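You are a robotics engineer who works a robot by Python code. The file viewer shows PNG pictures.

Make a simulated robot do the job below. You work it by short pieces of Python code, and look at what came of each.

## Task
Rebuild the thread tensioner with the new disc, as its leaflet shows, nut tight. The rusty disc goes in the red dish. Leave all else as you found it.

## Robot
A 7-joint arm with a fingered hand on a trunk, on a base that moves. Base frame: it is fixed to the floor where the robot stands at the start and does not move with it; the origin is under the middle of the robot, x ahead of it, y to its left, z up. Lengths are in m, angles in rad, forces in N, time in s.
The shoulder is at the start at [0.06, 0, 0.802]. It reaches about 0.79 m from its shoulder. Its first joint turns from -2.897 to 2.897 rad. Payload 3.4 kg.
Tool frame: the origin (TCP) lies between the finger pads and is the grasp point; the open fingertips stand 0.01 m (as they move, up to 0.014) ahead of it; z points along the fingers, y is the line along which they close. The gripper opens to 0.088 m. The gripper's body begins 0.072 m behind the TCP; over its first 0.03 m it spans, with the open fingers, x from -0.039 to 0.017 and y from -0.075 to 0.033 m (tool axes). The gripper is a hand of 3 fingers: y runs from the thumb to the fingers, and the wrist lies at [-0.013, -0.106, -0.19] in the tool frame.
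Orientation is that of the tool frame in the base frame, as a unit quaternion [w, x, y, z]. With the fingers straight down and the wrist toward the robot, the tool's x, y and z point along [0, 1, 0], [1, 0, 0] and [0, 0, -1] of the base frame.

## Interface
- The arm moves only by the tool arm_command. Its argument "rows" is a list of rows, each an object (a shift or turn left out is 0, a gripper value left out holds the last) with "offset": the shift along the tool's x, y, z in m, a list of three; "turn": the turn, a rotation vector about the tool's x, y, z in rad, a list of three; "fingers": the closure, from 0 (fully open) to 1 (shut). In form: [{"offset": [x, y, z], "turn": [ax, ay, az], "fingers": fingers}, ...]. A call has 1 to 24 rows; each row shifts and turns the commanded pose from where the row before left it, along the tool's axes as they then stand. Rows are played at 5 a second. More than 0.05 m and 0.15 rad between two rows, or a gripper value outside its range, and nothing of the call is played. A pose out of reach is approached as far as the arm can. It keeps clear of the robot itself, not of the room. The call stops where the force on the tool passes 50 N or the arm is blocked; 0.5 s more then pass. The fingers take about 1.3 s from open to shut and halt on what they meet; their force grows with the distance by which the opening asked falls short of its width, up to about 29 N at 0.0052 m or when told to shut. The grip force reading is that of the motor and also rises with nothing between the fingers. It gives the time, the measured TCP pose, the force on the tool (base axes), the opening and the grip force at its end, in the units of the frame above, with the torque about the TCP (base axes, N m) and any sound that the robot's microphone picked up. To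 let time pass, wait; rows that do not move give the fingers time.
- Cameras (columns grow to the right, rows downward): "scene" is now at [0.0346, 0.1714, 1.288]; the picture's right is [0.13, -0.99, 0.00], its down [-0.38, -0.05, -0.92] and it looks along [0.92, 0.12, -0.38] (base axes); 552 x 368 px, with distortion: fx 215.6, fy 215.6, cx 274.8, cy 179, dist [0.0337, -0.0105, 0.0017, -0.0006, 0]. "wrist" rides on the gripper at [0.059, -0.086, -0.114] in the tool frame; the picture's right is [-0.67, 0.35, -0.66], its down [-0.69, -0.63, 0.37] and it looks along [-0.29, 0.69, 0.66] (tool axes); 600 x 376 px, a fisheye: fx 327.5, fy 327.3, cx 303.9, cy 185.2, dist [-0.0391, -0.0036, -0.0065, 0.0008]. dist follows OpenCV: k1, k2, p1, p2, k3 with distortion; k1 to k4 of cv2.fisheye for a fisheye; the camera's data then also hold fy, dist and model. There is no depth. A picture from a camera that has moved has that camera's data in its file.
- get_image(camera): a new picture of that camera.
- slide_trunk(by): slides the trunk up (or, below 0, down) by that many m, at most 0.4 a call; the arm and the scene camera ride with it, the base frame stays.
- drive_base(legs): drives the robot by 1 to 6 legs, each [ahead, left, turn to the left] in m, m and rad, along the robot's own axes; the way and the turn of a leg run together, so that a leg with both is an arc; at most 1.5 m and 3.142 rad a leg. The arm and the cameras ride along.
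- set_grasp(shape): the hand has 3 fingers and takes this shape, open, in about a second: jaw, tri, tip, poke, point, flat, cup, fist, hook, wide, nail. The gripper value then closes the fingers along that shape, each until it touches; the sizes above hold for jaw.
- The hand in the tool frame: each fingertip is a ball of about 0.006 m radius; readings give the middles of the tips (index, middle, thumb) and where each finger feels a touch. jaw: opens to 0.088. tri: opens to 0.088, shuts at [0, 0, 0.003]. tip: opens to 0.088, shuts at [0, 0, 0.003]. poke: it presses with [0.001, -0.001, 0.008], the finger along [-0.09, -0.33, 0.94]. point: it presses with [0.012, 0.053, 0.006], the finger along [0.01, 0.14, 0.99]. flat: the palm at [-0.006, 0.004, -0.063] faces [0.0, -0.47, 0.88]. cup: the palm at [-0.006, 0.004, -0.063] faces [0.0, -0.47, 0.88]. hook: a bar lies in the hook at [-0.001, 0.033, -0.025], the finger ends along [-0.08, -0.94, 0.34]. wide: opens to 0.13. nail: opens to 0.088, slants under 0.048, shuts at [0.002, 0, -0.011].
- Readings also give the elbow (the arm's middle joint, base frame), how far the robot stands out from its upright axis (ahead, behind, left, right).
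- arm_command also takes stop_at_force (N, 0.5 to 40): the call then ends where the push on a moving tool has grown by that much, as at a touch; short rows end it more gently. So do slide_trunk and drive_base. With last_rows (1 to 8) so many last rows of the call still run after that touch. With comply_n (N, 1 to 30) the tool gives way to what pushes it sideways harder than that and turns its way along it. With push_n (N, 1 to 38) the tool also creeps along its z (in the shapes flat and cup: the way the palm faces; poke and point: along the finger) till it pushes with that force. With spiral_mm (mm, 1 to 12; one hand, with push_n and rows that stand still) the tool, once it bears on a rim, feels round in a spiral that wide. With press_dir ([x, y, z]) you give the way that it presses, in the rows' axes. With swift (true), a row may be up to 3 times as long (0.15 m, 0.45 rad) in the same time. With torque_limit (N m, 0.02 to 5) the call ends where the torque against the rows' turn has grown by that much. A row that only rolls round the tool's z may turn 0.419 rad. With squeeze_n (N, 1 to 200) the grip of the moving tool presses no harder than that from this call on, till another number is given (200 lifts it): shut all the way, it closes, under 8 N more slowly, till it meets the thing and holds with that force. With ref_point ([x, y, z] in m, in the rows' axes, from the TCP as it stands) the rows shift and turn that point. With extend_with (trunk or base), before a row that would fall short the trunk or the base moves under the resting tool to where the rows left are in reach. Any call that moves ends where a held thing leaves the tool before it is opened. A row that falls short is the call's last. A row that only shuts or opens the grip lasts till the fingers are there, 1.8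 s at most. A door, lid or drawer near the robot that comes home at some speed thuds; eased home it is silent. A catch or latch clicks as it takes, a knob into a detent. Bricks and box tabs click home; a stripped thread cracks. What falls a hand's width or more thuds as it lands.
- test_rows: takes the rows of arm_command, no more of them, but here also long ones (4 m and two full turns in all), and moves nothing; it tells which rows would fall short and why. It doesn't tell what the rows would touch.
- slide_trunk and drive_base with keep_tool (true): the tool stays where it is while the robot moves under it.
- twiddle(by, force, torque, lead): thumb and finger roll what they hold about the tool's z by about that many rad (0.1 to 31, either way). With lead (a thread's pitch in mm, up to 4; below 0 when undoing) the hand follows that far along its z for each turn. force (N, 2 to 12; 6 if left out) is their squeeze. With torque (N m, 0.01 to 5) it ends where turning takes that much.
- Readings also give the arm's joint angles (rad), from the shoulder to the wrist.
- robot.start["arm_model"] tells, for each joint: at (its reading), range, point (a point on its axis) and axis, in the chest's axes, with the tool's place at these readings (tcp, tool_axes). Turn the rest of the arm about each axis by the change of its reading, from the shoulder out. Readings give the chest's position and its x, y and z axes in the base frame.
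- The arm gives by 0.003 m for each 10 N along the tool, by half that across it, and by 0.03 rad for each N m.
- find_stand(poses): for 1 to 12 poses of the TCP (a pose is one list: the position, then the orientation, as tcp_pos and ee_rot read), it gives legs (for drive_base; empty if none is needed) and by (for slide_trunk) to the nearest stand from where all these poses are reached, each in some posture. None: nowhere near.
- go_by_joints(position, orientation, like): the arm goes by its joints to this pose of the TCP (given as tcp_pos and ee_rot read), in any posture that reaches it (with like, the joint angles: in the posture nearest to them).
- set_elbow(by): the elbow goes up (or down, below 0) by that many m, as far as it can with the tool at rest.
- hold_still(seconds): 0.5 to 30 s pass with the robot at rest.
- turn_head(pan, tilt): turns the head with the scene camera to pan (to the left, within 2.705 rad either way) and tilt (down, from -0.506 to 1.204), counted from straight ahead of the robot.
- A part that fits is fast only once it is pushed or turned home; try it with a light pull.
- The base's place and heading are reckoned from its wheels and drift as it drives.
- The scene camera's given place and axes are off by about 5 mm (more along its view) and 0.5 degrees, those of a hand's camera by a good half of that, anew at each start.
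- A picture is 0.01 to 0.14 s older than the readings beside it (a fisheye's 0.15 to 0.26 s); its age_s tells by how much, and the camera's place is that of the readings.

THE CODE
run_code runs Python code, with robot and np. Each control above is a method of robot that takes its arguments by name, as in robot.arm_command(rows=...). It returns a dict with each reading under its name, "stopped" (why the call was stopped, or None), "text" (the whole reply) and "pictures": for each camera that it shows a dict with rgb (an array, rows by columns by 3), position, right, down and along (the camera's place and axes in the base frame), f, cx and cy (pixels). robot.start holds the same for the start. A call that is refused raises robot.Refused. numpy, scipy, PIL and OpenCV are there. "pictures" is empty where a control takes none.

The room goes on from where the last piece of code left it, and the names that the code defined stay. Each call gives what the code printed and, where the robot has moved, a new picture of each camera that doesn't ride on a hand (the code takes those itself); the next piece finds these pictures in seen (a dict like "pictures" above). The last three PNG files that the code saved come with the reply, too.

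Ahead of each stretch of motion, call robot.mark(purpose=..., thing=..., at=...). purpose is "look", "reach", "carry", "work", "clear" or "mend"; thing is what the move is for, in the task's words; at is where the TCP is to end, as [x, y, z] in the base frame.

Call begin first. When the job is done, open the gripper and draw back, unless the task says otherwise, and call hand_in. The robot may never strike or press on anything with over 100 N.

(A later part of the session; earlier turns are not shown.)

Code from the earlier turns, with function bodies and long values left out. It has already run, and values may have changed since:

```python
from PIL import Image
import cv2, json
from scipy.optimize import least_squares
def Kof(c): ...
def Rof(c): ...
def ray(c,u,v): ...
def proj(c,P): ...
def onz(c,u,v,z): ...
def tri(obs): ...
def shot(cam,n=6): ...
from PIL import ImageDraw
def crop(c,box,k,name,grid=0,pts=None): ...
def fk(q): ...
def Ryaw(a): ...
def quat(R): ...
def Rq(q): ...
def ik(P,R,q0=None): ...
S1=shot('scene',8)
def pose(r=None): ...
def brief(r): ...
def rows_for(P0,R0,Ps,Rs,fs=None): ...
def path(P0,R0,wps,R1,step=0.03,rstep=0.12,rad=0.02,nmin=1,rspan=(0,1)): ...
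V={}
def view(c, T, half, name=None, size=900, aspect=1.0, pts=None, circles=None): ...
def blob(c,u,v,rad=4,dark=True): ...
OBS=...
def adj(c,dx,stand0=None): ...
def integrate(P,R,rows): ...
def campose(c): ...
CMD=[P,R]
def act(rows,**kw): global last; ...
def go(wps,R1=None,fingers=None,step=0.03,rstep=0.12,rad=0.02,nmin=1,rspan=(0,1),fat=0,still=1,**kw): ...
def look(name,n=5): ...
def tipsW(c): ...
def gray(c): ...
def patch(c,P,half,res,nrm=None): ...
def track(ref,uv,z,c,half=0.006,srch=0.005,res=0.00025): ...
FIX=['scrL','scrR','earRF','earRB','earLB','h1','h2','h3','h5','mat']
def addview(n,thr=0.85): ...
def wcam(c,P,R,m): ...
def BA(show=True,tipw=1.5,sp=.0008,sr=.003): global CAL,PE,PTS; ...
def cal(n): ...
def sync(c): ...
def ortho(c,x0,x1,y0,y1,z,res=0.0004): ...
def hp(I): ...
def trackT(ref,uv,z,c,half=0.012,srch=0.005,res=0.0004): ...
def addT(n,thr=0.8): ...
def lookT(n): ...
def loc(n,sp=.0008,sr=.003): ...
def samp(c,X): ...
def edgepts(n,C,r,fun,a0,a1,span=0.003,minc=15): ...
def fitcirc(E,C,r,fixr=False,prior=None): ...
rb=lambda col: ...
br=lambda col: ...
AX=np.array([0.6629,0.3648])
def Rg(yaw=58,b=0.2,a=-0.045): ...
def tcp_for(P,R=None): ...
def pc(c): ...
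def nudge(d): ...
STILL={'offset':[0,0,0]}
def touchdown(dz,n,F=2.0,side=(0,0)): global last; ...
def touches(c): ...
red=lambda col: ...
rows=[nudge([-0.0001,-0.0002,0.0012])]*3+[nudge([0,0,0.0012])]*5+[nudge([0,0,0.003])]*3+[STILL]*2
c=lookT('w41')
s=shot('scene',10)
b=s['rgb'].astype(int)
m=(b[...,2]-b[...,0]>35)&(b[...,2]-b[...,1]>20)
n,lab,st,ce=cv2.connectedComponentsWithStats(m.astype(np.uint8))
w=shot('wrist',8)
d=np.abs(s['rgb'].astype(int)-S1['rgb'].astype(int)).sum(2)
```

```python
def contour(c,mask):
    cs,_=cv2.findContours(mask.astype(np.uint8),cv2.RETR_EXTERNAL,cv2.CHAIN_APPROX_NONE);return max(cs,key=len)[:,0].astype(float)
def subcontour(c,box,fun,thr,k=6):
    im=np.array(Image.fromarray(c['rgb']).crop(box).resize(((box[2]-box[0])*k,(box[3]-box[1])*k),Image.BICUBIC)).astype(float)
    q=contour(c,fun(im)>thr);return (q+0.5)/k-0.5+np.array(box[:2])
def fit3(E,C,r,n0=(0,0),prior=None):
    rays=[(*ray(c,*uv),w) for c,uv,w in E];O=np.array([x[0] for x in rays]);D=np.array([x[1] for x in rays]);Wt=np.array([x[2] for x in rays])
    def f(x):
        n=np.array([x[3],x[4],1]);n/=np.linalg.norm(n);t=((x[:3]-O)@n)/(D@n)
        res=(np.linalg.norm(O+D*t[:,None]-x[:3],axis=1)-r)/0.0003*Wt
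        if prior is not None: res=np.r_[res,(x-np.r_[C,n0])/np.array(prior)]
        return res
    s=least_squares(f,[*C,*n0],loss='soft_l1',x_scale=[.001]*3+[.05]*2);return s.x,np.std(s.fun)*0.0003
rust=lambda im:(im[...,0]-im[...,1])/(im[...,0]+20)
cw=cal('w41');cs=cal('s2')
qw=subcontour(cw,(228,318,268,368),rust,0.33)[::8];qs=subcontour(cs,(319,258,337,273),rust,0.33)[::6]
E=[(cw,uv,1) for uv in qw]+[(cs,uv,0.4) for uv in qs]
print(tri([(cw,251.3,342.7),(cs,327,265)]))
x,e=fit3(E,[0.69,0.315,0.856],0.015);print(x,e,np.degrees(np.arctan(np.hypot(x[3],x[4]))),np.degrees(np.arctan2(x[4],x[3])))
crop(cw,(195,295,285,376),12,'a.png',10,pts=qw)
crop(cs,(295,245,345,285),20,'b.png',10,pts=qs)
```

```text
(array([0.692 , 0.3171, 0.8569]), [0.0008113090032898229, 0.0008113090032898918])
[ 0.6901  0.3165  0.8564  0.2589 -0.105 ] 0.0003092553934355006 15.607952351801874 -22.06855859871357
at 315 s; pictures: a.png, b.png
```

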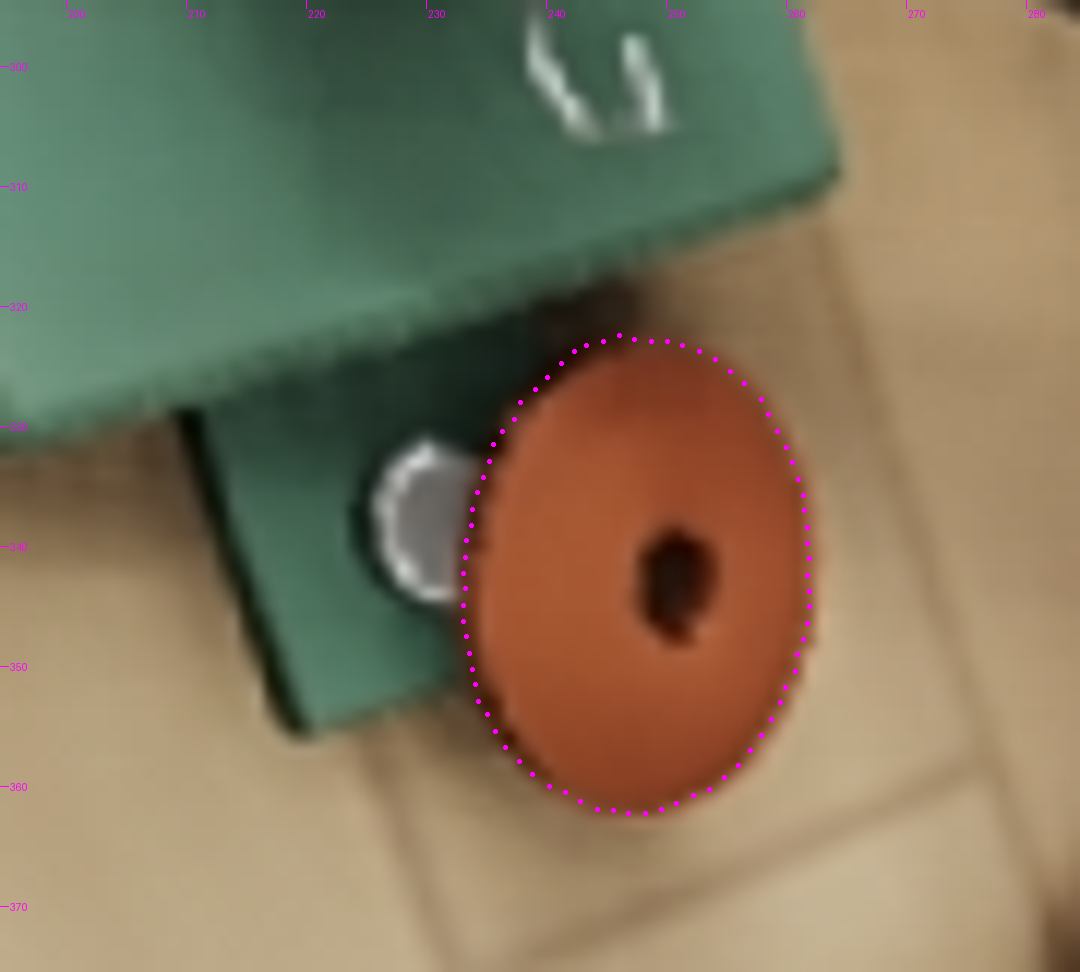

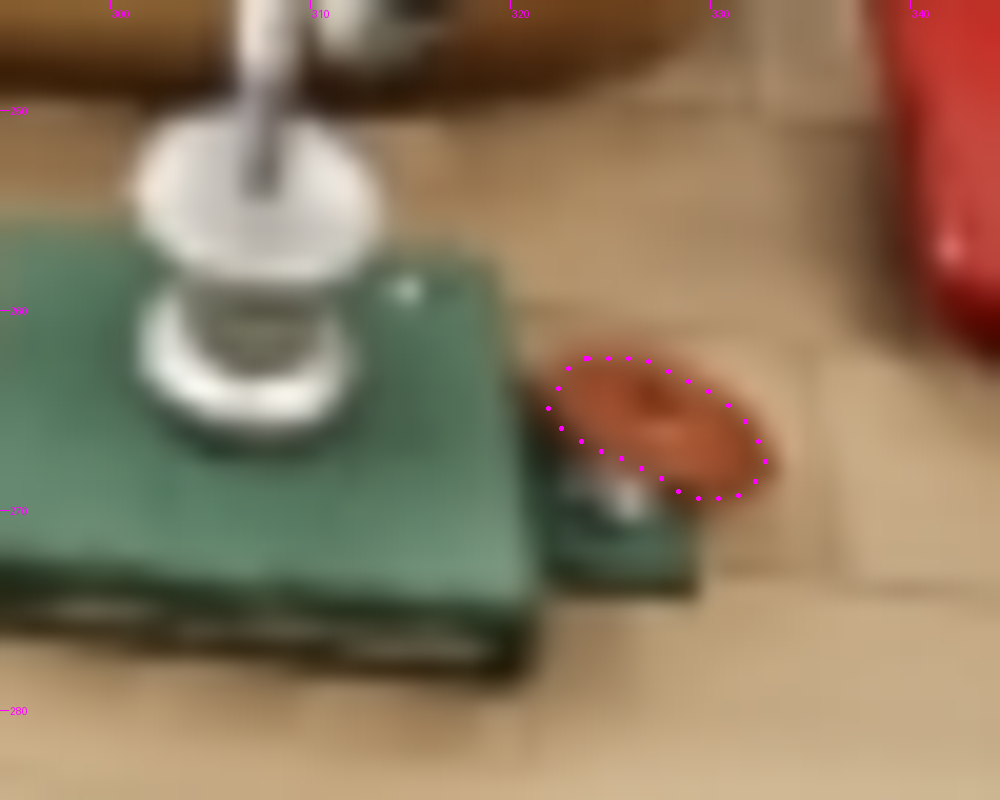

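```python
CMD[:]=[np.array([0.6612,0.3636,0.9435]),c['Rt'].copy()]
RD=np.array([0.6901,0.3165,0.8564])
robot.mark(purpose='mend',thing='rusty disc',at=[RD[0],RD[1],0.93])
go([[0.667,0.352,0.956],[RD[0],RD[1],0.95],[RD[0],RD[1],0.925]],Ryaw(40),step=0.02,rad=0.02,still=1)
last=robot.set_grasp(shape='nail');brief(last)
c=lookT('w42')
crop(c,(0,0,600,376),3,'a.png',20)
s=shot('scene',6);crop(s,(210,180,420,320),8,'b.png',10)
```

```text
t 316.4 tcp [0.6906 0.3159 0.9232] yaw 40.0 z [-0.0018  0.0008 -1.    ] F [0.7, 0.1, -0.3] M [0.01, -0.01, -0.03] w 0.0198 gf 0.1 stopped None
   tips [[0.0051, 0.0143, 0.003], [-0.0098, 0.0161, 0.0028], [-0.0001, -0.0161, 0.002]] {"joints allow a turn about the tool's z of": [1.92, -1.396]}
t 317.3 tcp [0.6906 0.316  0.9231] yaw 40.0 z [-0.0018  0.0008 -1.    ] F [0.2, 0.0, 0.1] M [-0.02, 0.01, 0.02] w 0.079 gf 0.0 stopped None
   tips [[0.0004, 0.0456, 0.0032], [-0.007, -0.0029, -0.0376], [0.0009, -0.0473, 0.0019]] {}
w42 cam tcp [0.6913 0.3161 0.924 ] [-0.0001 -0.0007 -1.    ] yaw 40.1 cmd [0.6901 0.3165 0.925 ]
w42 {'scrL': 0.96, 'earRF': 0.97, 'earLB': 0.99, 'h2': 0.94, 'h3': 0.99, 'h5': 0.99}
w42 {}
  true [0.6913 0.3165 0.9238] [-0.0006  0.0005 -1.    ]
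at 317 s; pictures: scene, a.png, b.png
```

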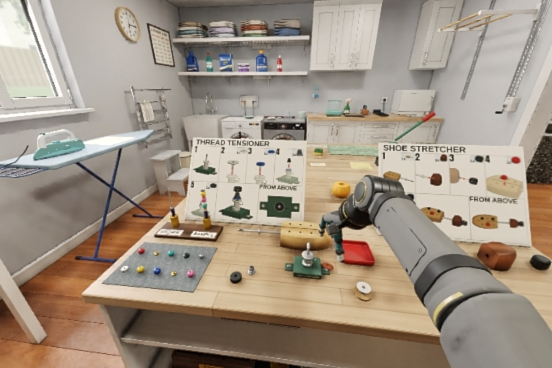

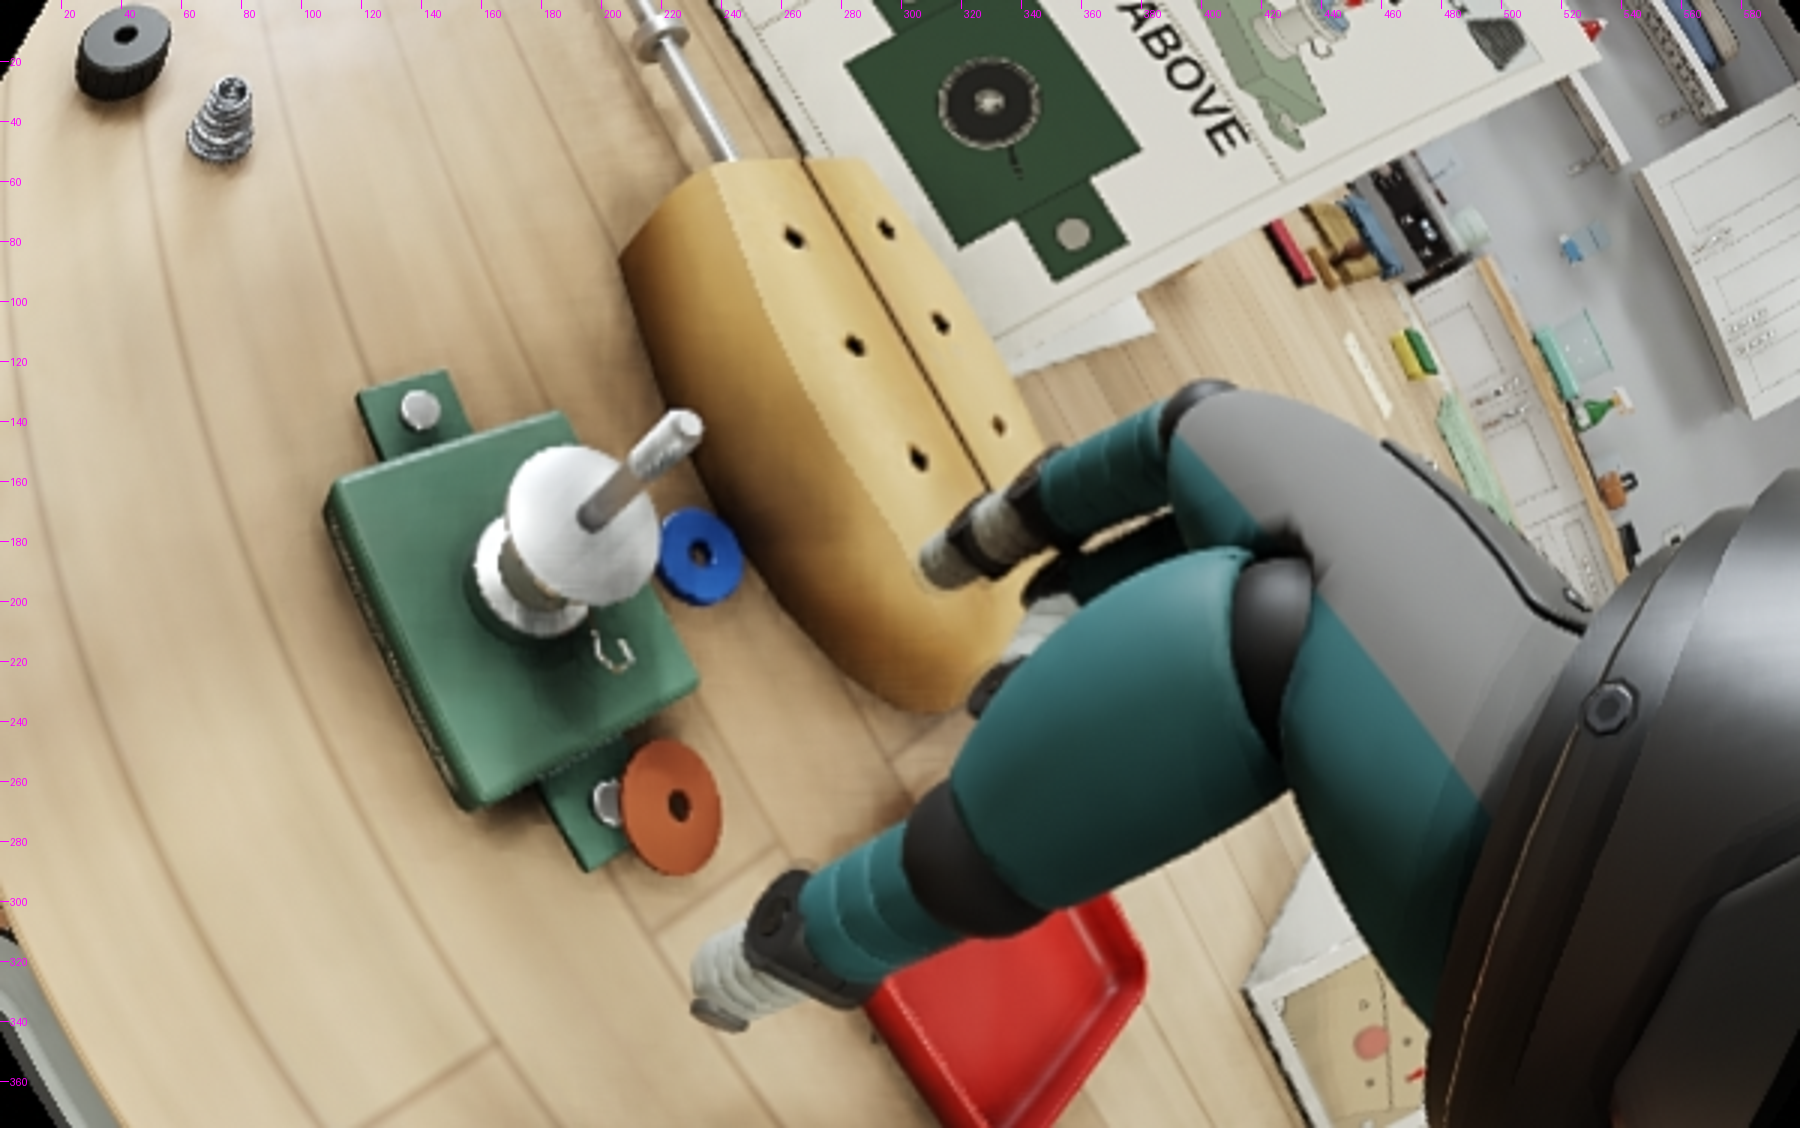

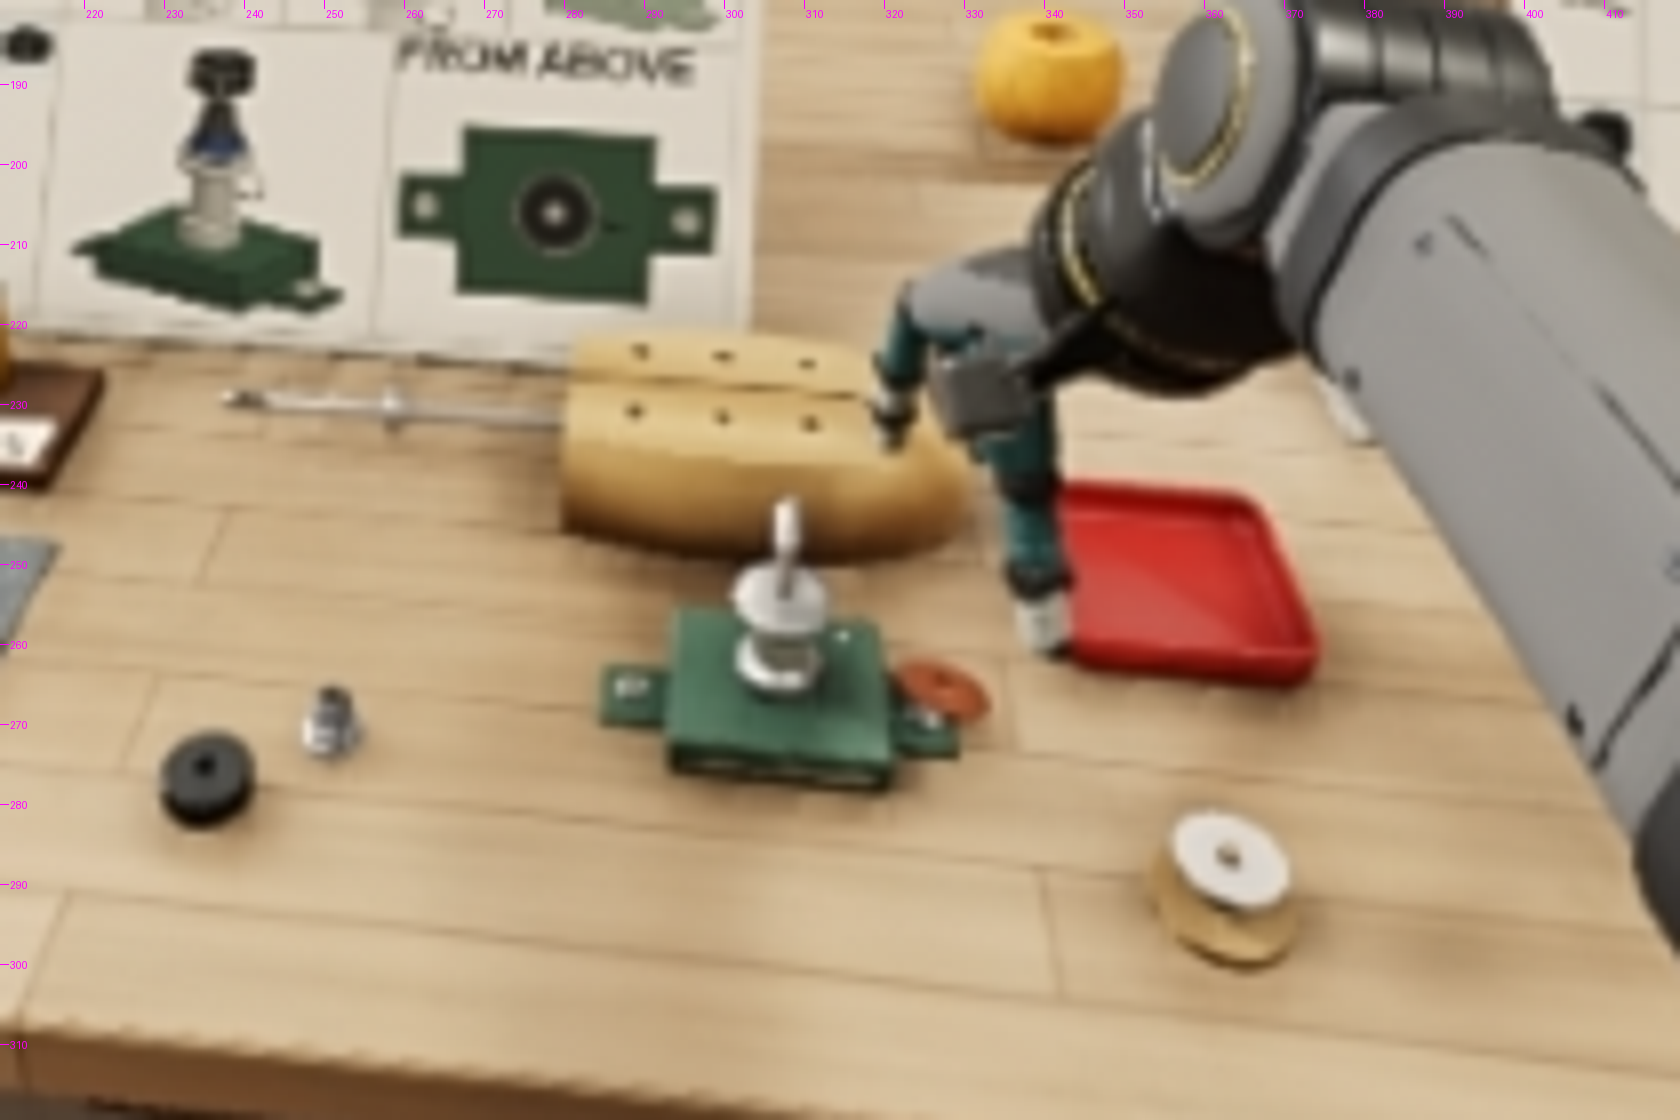

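```python
for n in ('w41','w42'): OBS['scrR'].pop(n,None)
FIX.remove('scrR')
c2=cal('w42')
q2=subcontour(c2,(202,241,246,297),rust,0.33)[::8]
E=[(cw,uv,1) for uv in qw]+[(c2,uv,1) for uv in q2]+[(cs,uv,0.3) for uv in qs]
x,e=fit3(E,RD,0.015,(0.26,-0.1));print(x,e,np.degrees(np.arctan(np.hypot(x[3],x[4]))),np.degrees(np.arctan2(x[4],x[3])))
RD=x[:3].copy();ND=np.array([x[3],x[4],1]);ND/=np.linalg.norm(ND)
nn=np.array([0.9563,0.2924]);tt=np.array([-0.2924,0.9563])
for z in (0.8545,0.855): 
    P=onz(c2,233.3,184.3,z);print(P,P[:2]@nn,P[:2]@tt)
RP=onz(c2,233.3,184.3,0.8547)
view(c2,RP,0.03,'a.png',size=1000,aspect=1.3,circles=[(RP,0.012),(RP,0.004),(RP-[0,0,0.0047],0.012)])
print(AX@nn,AX@tt)
for uv in [(207,87),(225,140),(236,165),(250,188),(262,203)]:
    print([ (round(float(onz(c2,*uv,z)[:2]@nn),4),round(float(onz(c2,*uv,z)[:2]@tt),4)) for z in (0.85,0.86)])
```

```text
[ 0.6903  0.3165  0.8561  0.2572 -0.1039] 0.0002151692883472065 15.504493466763602 -22.005940240040715
[0.7161 0.374  0.8545] 0.794200623094127 0.1483083400947131
[0.7158 0.3739 0.855 ] 0.7938095448503781 0.14823496105492925
0.7405987900000001 0.15502628000000002
[(0.8184, 0.2341), (0.8095, 0.2281)]
[(0.8104, 0.1839), (0.8019, 0.1806)]
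[(0.8087, 0.162), (0.8003, 0.1598)]
[(0.8105, 0.1413), (0.802, 0.1403)]
[(0.814, 0.127), (0.8053, 0.1266)]
at 317 s; pictures: a.png
```

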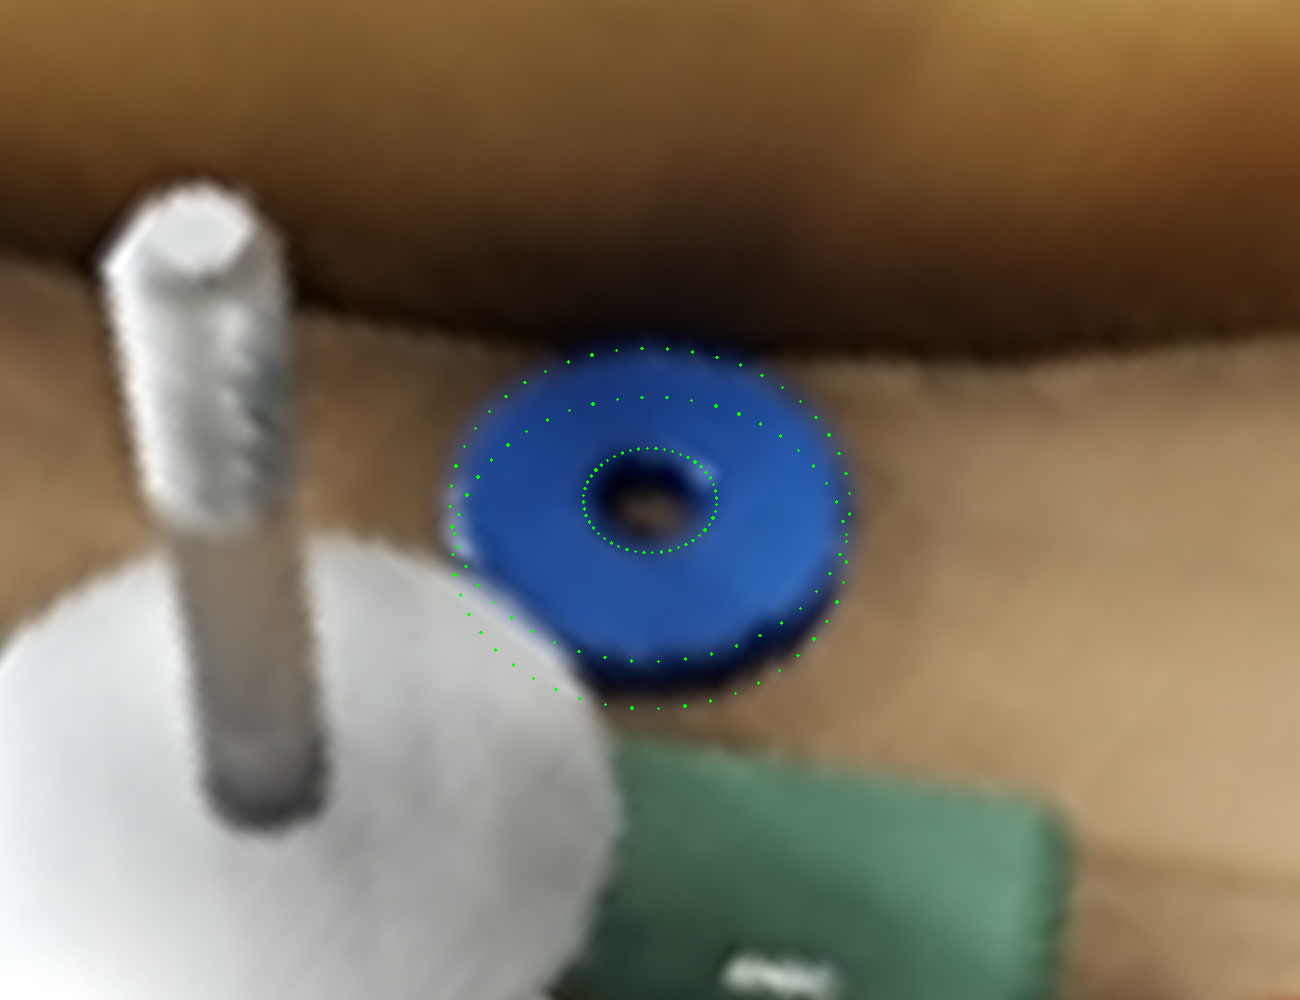

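```python
def ortho_grid(names,x0,x1,y0,y1,z,res,name,step=0.02):
    ims=[ortho(cal(n),x0,x1,y0,y1,z,res=res) for n in names];k=(len(ims)+1)//2
    im=Image.fromarray(np.vstack([np.hstack(ims[:k]),np.hstack(ims[k:])]));d=ImageDraw.Draw(im);h,w=ims[0].shape[:2]
    for i in range(k):
      for j in range(2):
        for x in np.arange(np.ceil(x0/step)*step,x1,step):
            for y in np.arange(np.ceil(y0/step)*step,y1,step):
                u=i*w+(y1-y)/res;v=j*h+(x1-x)/res;d.ellipse([u-2,v-2,u+2,v+2],fill=(255,0,255));d.text((u+3,v),'%d,%d'%(round(x*1000),round(y*1000)),fill=(255,0,255))
    im.save(name)
ortho_grid(['w1','w10','w42','w7'],0.66,0.82,0.24,0.46,0.865,0.00025,'a.png')
# carve a height map of the last from its silhouettes
crop(V['w7'],(150,150,480,376),5,'b.png',20)
act([{'fingers':0.55}])
c=lookT('w43');print(c['tips'])
crop(c,(180,120,420,340),6,'c.png',10,pts=proj(c,tipsW(c)))
```

```text
t 319.0 tcp [0.6906 0.316  0.9231] yaw 40.0 z [-0.0018  0.0008 -1.    ] F [0.4, -0.6, 0.2] M [0.01, -0.04, -0.01] w 0.0393 gf 0.1 stopped None
   tips [[0.0012, 0.0252, -0.0104], [-0.0079, -0.003, -0.0405], [0.0, -0.0262, -0.0108]] {'mean force': [0.02, 0.02, 0.14], "joints allow a turn about the tool's z of": [1.92, -1.396]}
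w43 cam tcp [0.6913 0.3162 0.924 ] [-0.0001 -0.0007 -1.    ] yaw 40.1 cmd [0.6901 0.3165 0.925 ]
w43 {'scrL': 0.97, 'earRF': 0.97, 'earLB': 0.99, 'h2': 0.94, 'h3': 0.99, 'h5': 0.99}
w43 {}
  true [0.6913 0.3165 0.9238] [-0.0006  0.0005 -1.    ]
[[ 0.0012  0.0252 -0.0104]
 [-0.0079 -0.003  -0.0405]
 [ 0.     -0.0262 -0.0108]]
at 319 s; pictures: scene, a.png, b.png, c.png
```

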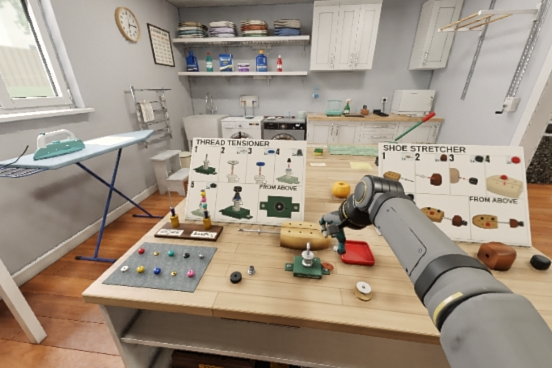

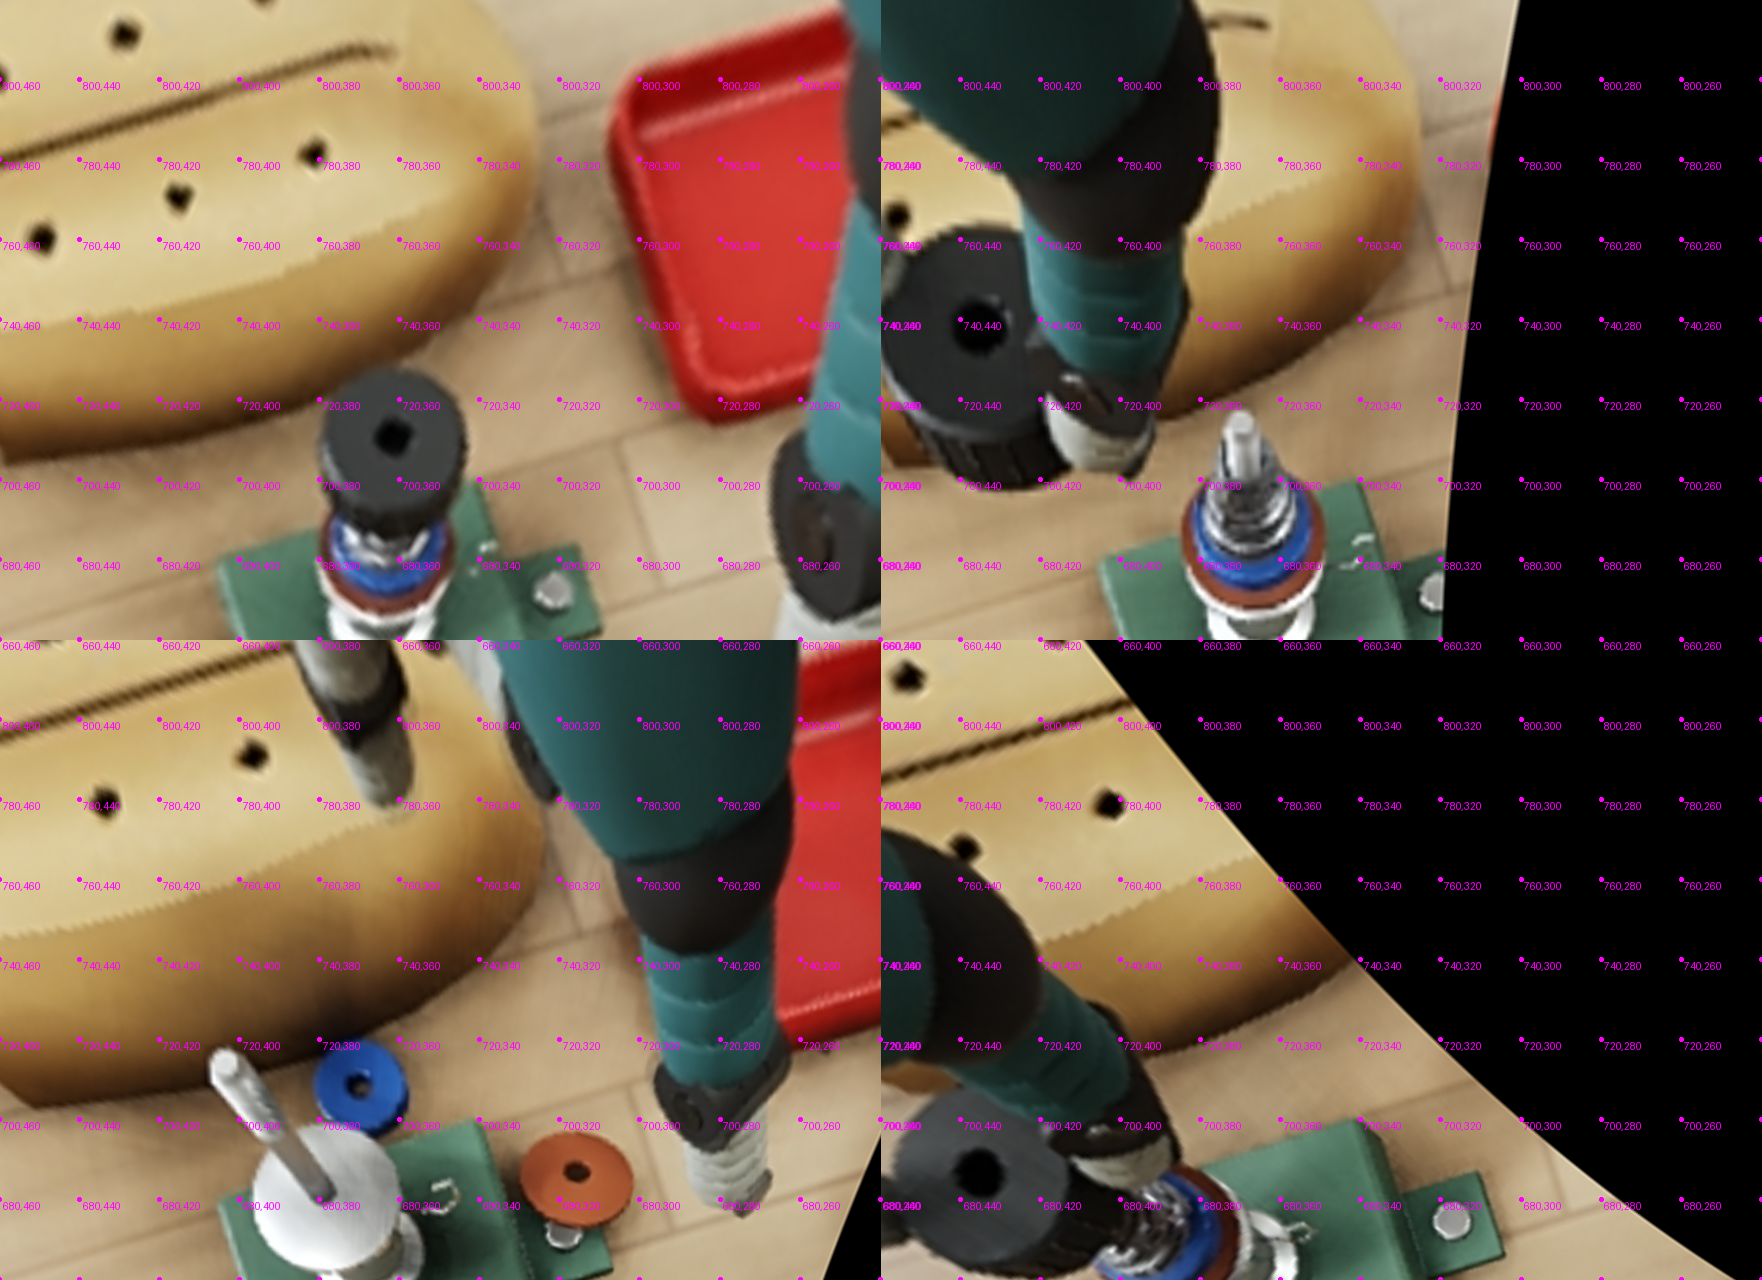

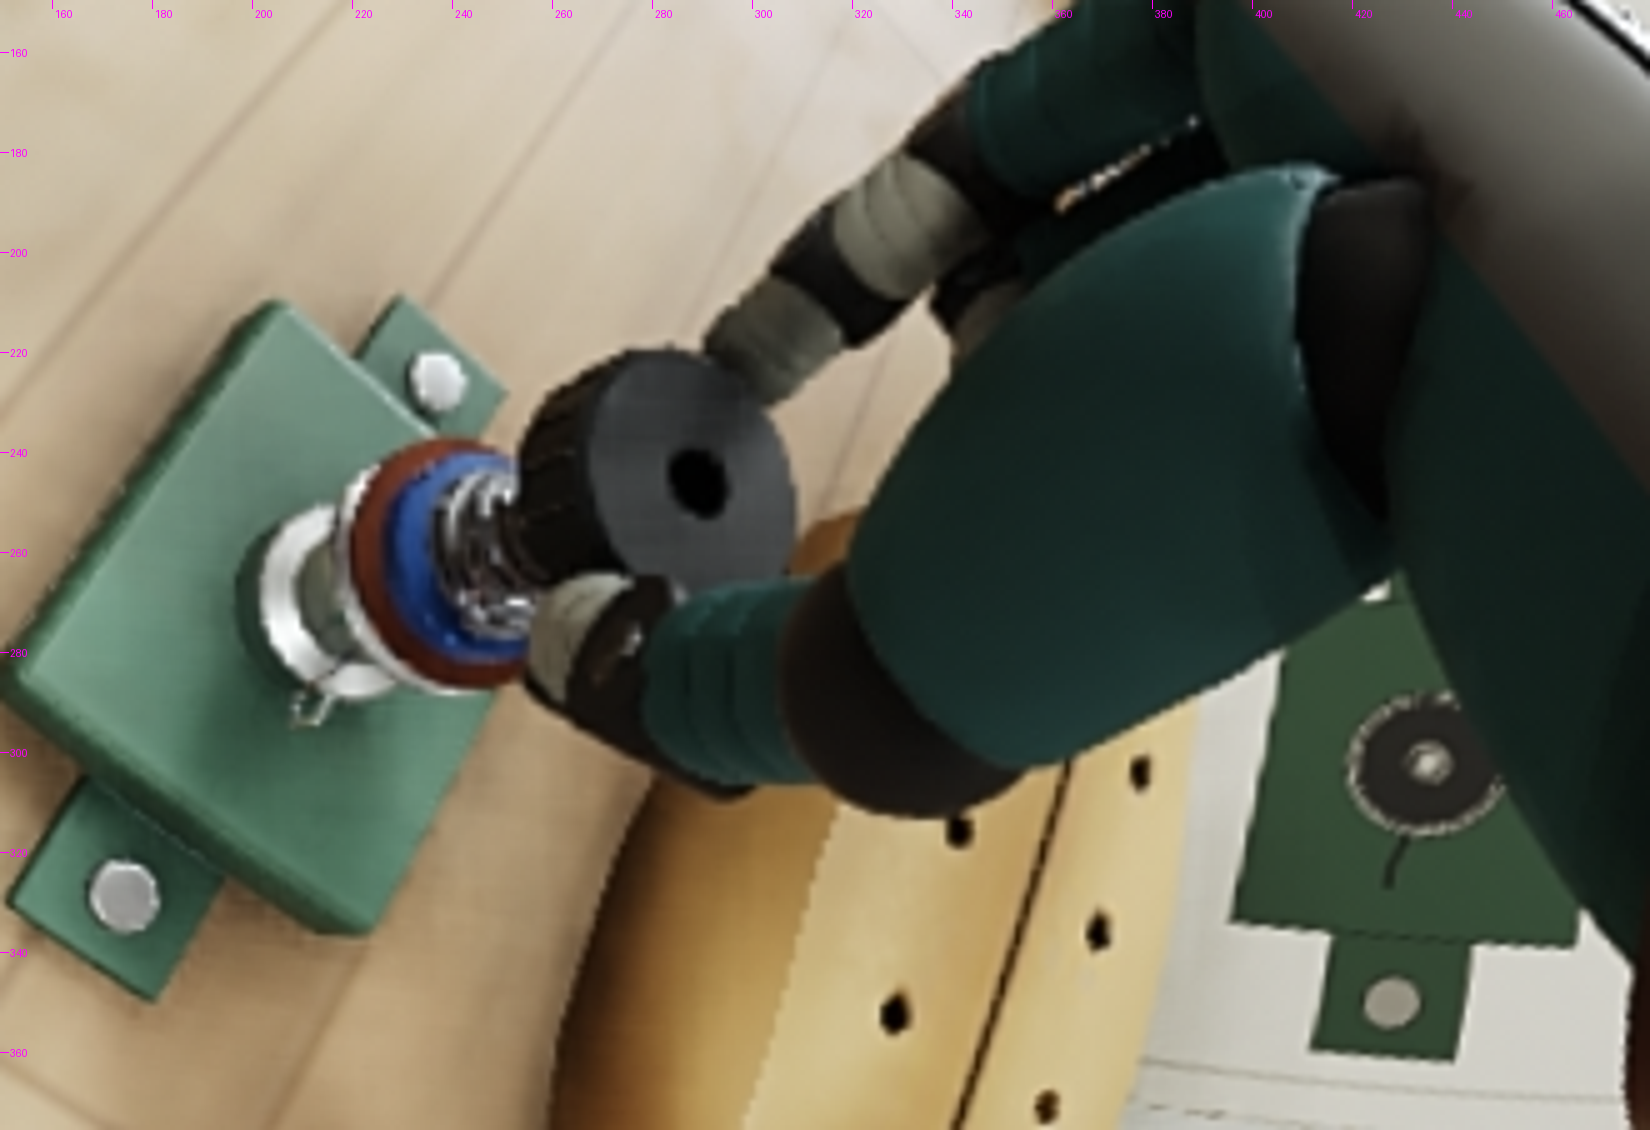

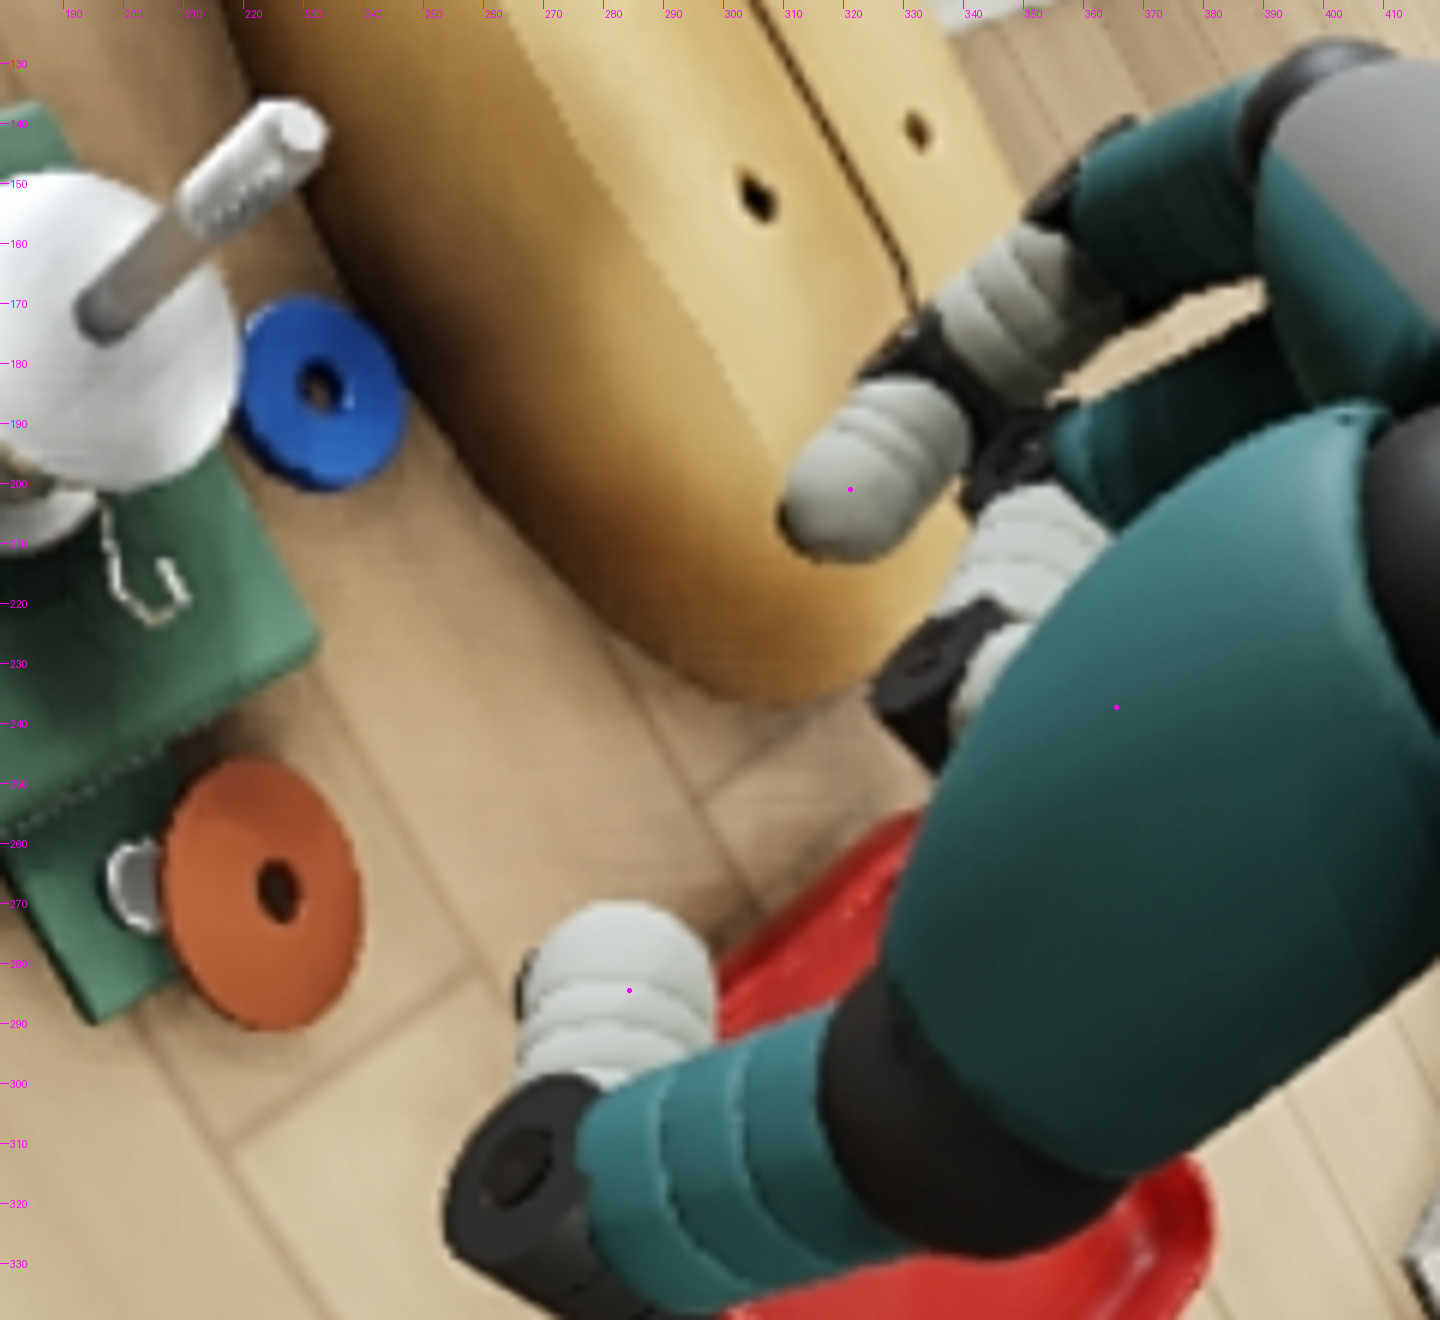

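```python
def intool(c,u,v,ax,val):
    o,d=ray(c,u,v);o=c['Rt'].T@(o-c['tcp']);d=c['Rt'].T@d;return o+d*(val-o[ax])/d[ax]
c=cal('w43')
for k,(u,v,x) in {'idx ball':(320.5,202.3,0.0005),'idx nail':(309,205.5,0.003),'idx nail2':(311.5,210.5,0.0),'idx DIP':(328.5,175.5,0.007),'idx PIP':(358.5,149,0.008),'th ball':(282.5,285,0),'th nail':(265.6,283.5,0.0035),'th nail f':(267.5,278,0.003),'th IP':(265.5,314,0.008),'th IP low':(253.5,323,0.007),'mid DIP':(333,229.5,-0.001),'mid low':(324.5,235,-0.002)}.items(): print(k,intool(c,u,v,0,x))
c=cal('w17')
print('tip shape');crop(c,(230,175,350,320),9,'a.png',10)
crop(cal('w43'),(245,165,345,335),8,'b.png',10)
crop(cal('w42'),(215,150,355,350),7,'c.png',10)
```

```text
idx ball [ 0.0005  0.0258 -0.0089]
idx nail [ 0.003   0.0233 -0.0039]
idx nail2 [ 0.      0.0228 -0.0031]
idx DIP [ 0.007   0.0364 -0.0162]
idx PIP [ 0.008   0.0455 -0.0348]
th ball [ 0.     -0.0262 -0.0096]
th nail [ 0.0035 -0.0267 -0.002 ]
th nail f [ 0.003  -0.0229 -0.0001]
th IP [ 0.008  -0.0472 -0.0221]
th IP low [ 0.007  -0.0501 -0.0153]
mid DIP [-0.001   0.0008 -0.0266]
mid low [-0.002   0.0006 -0.0206]
tip shape
at 319 s; pictures: a.png, b.png, c.png
```

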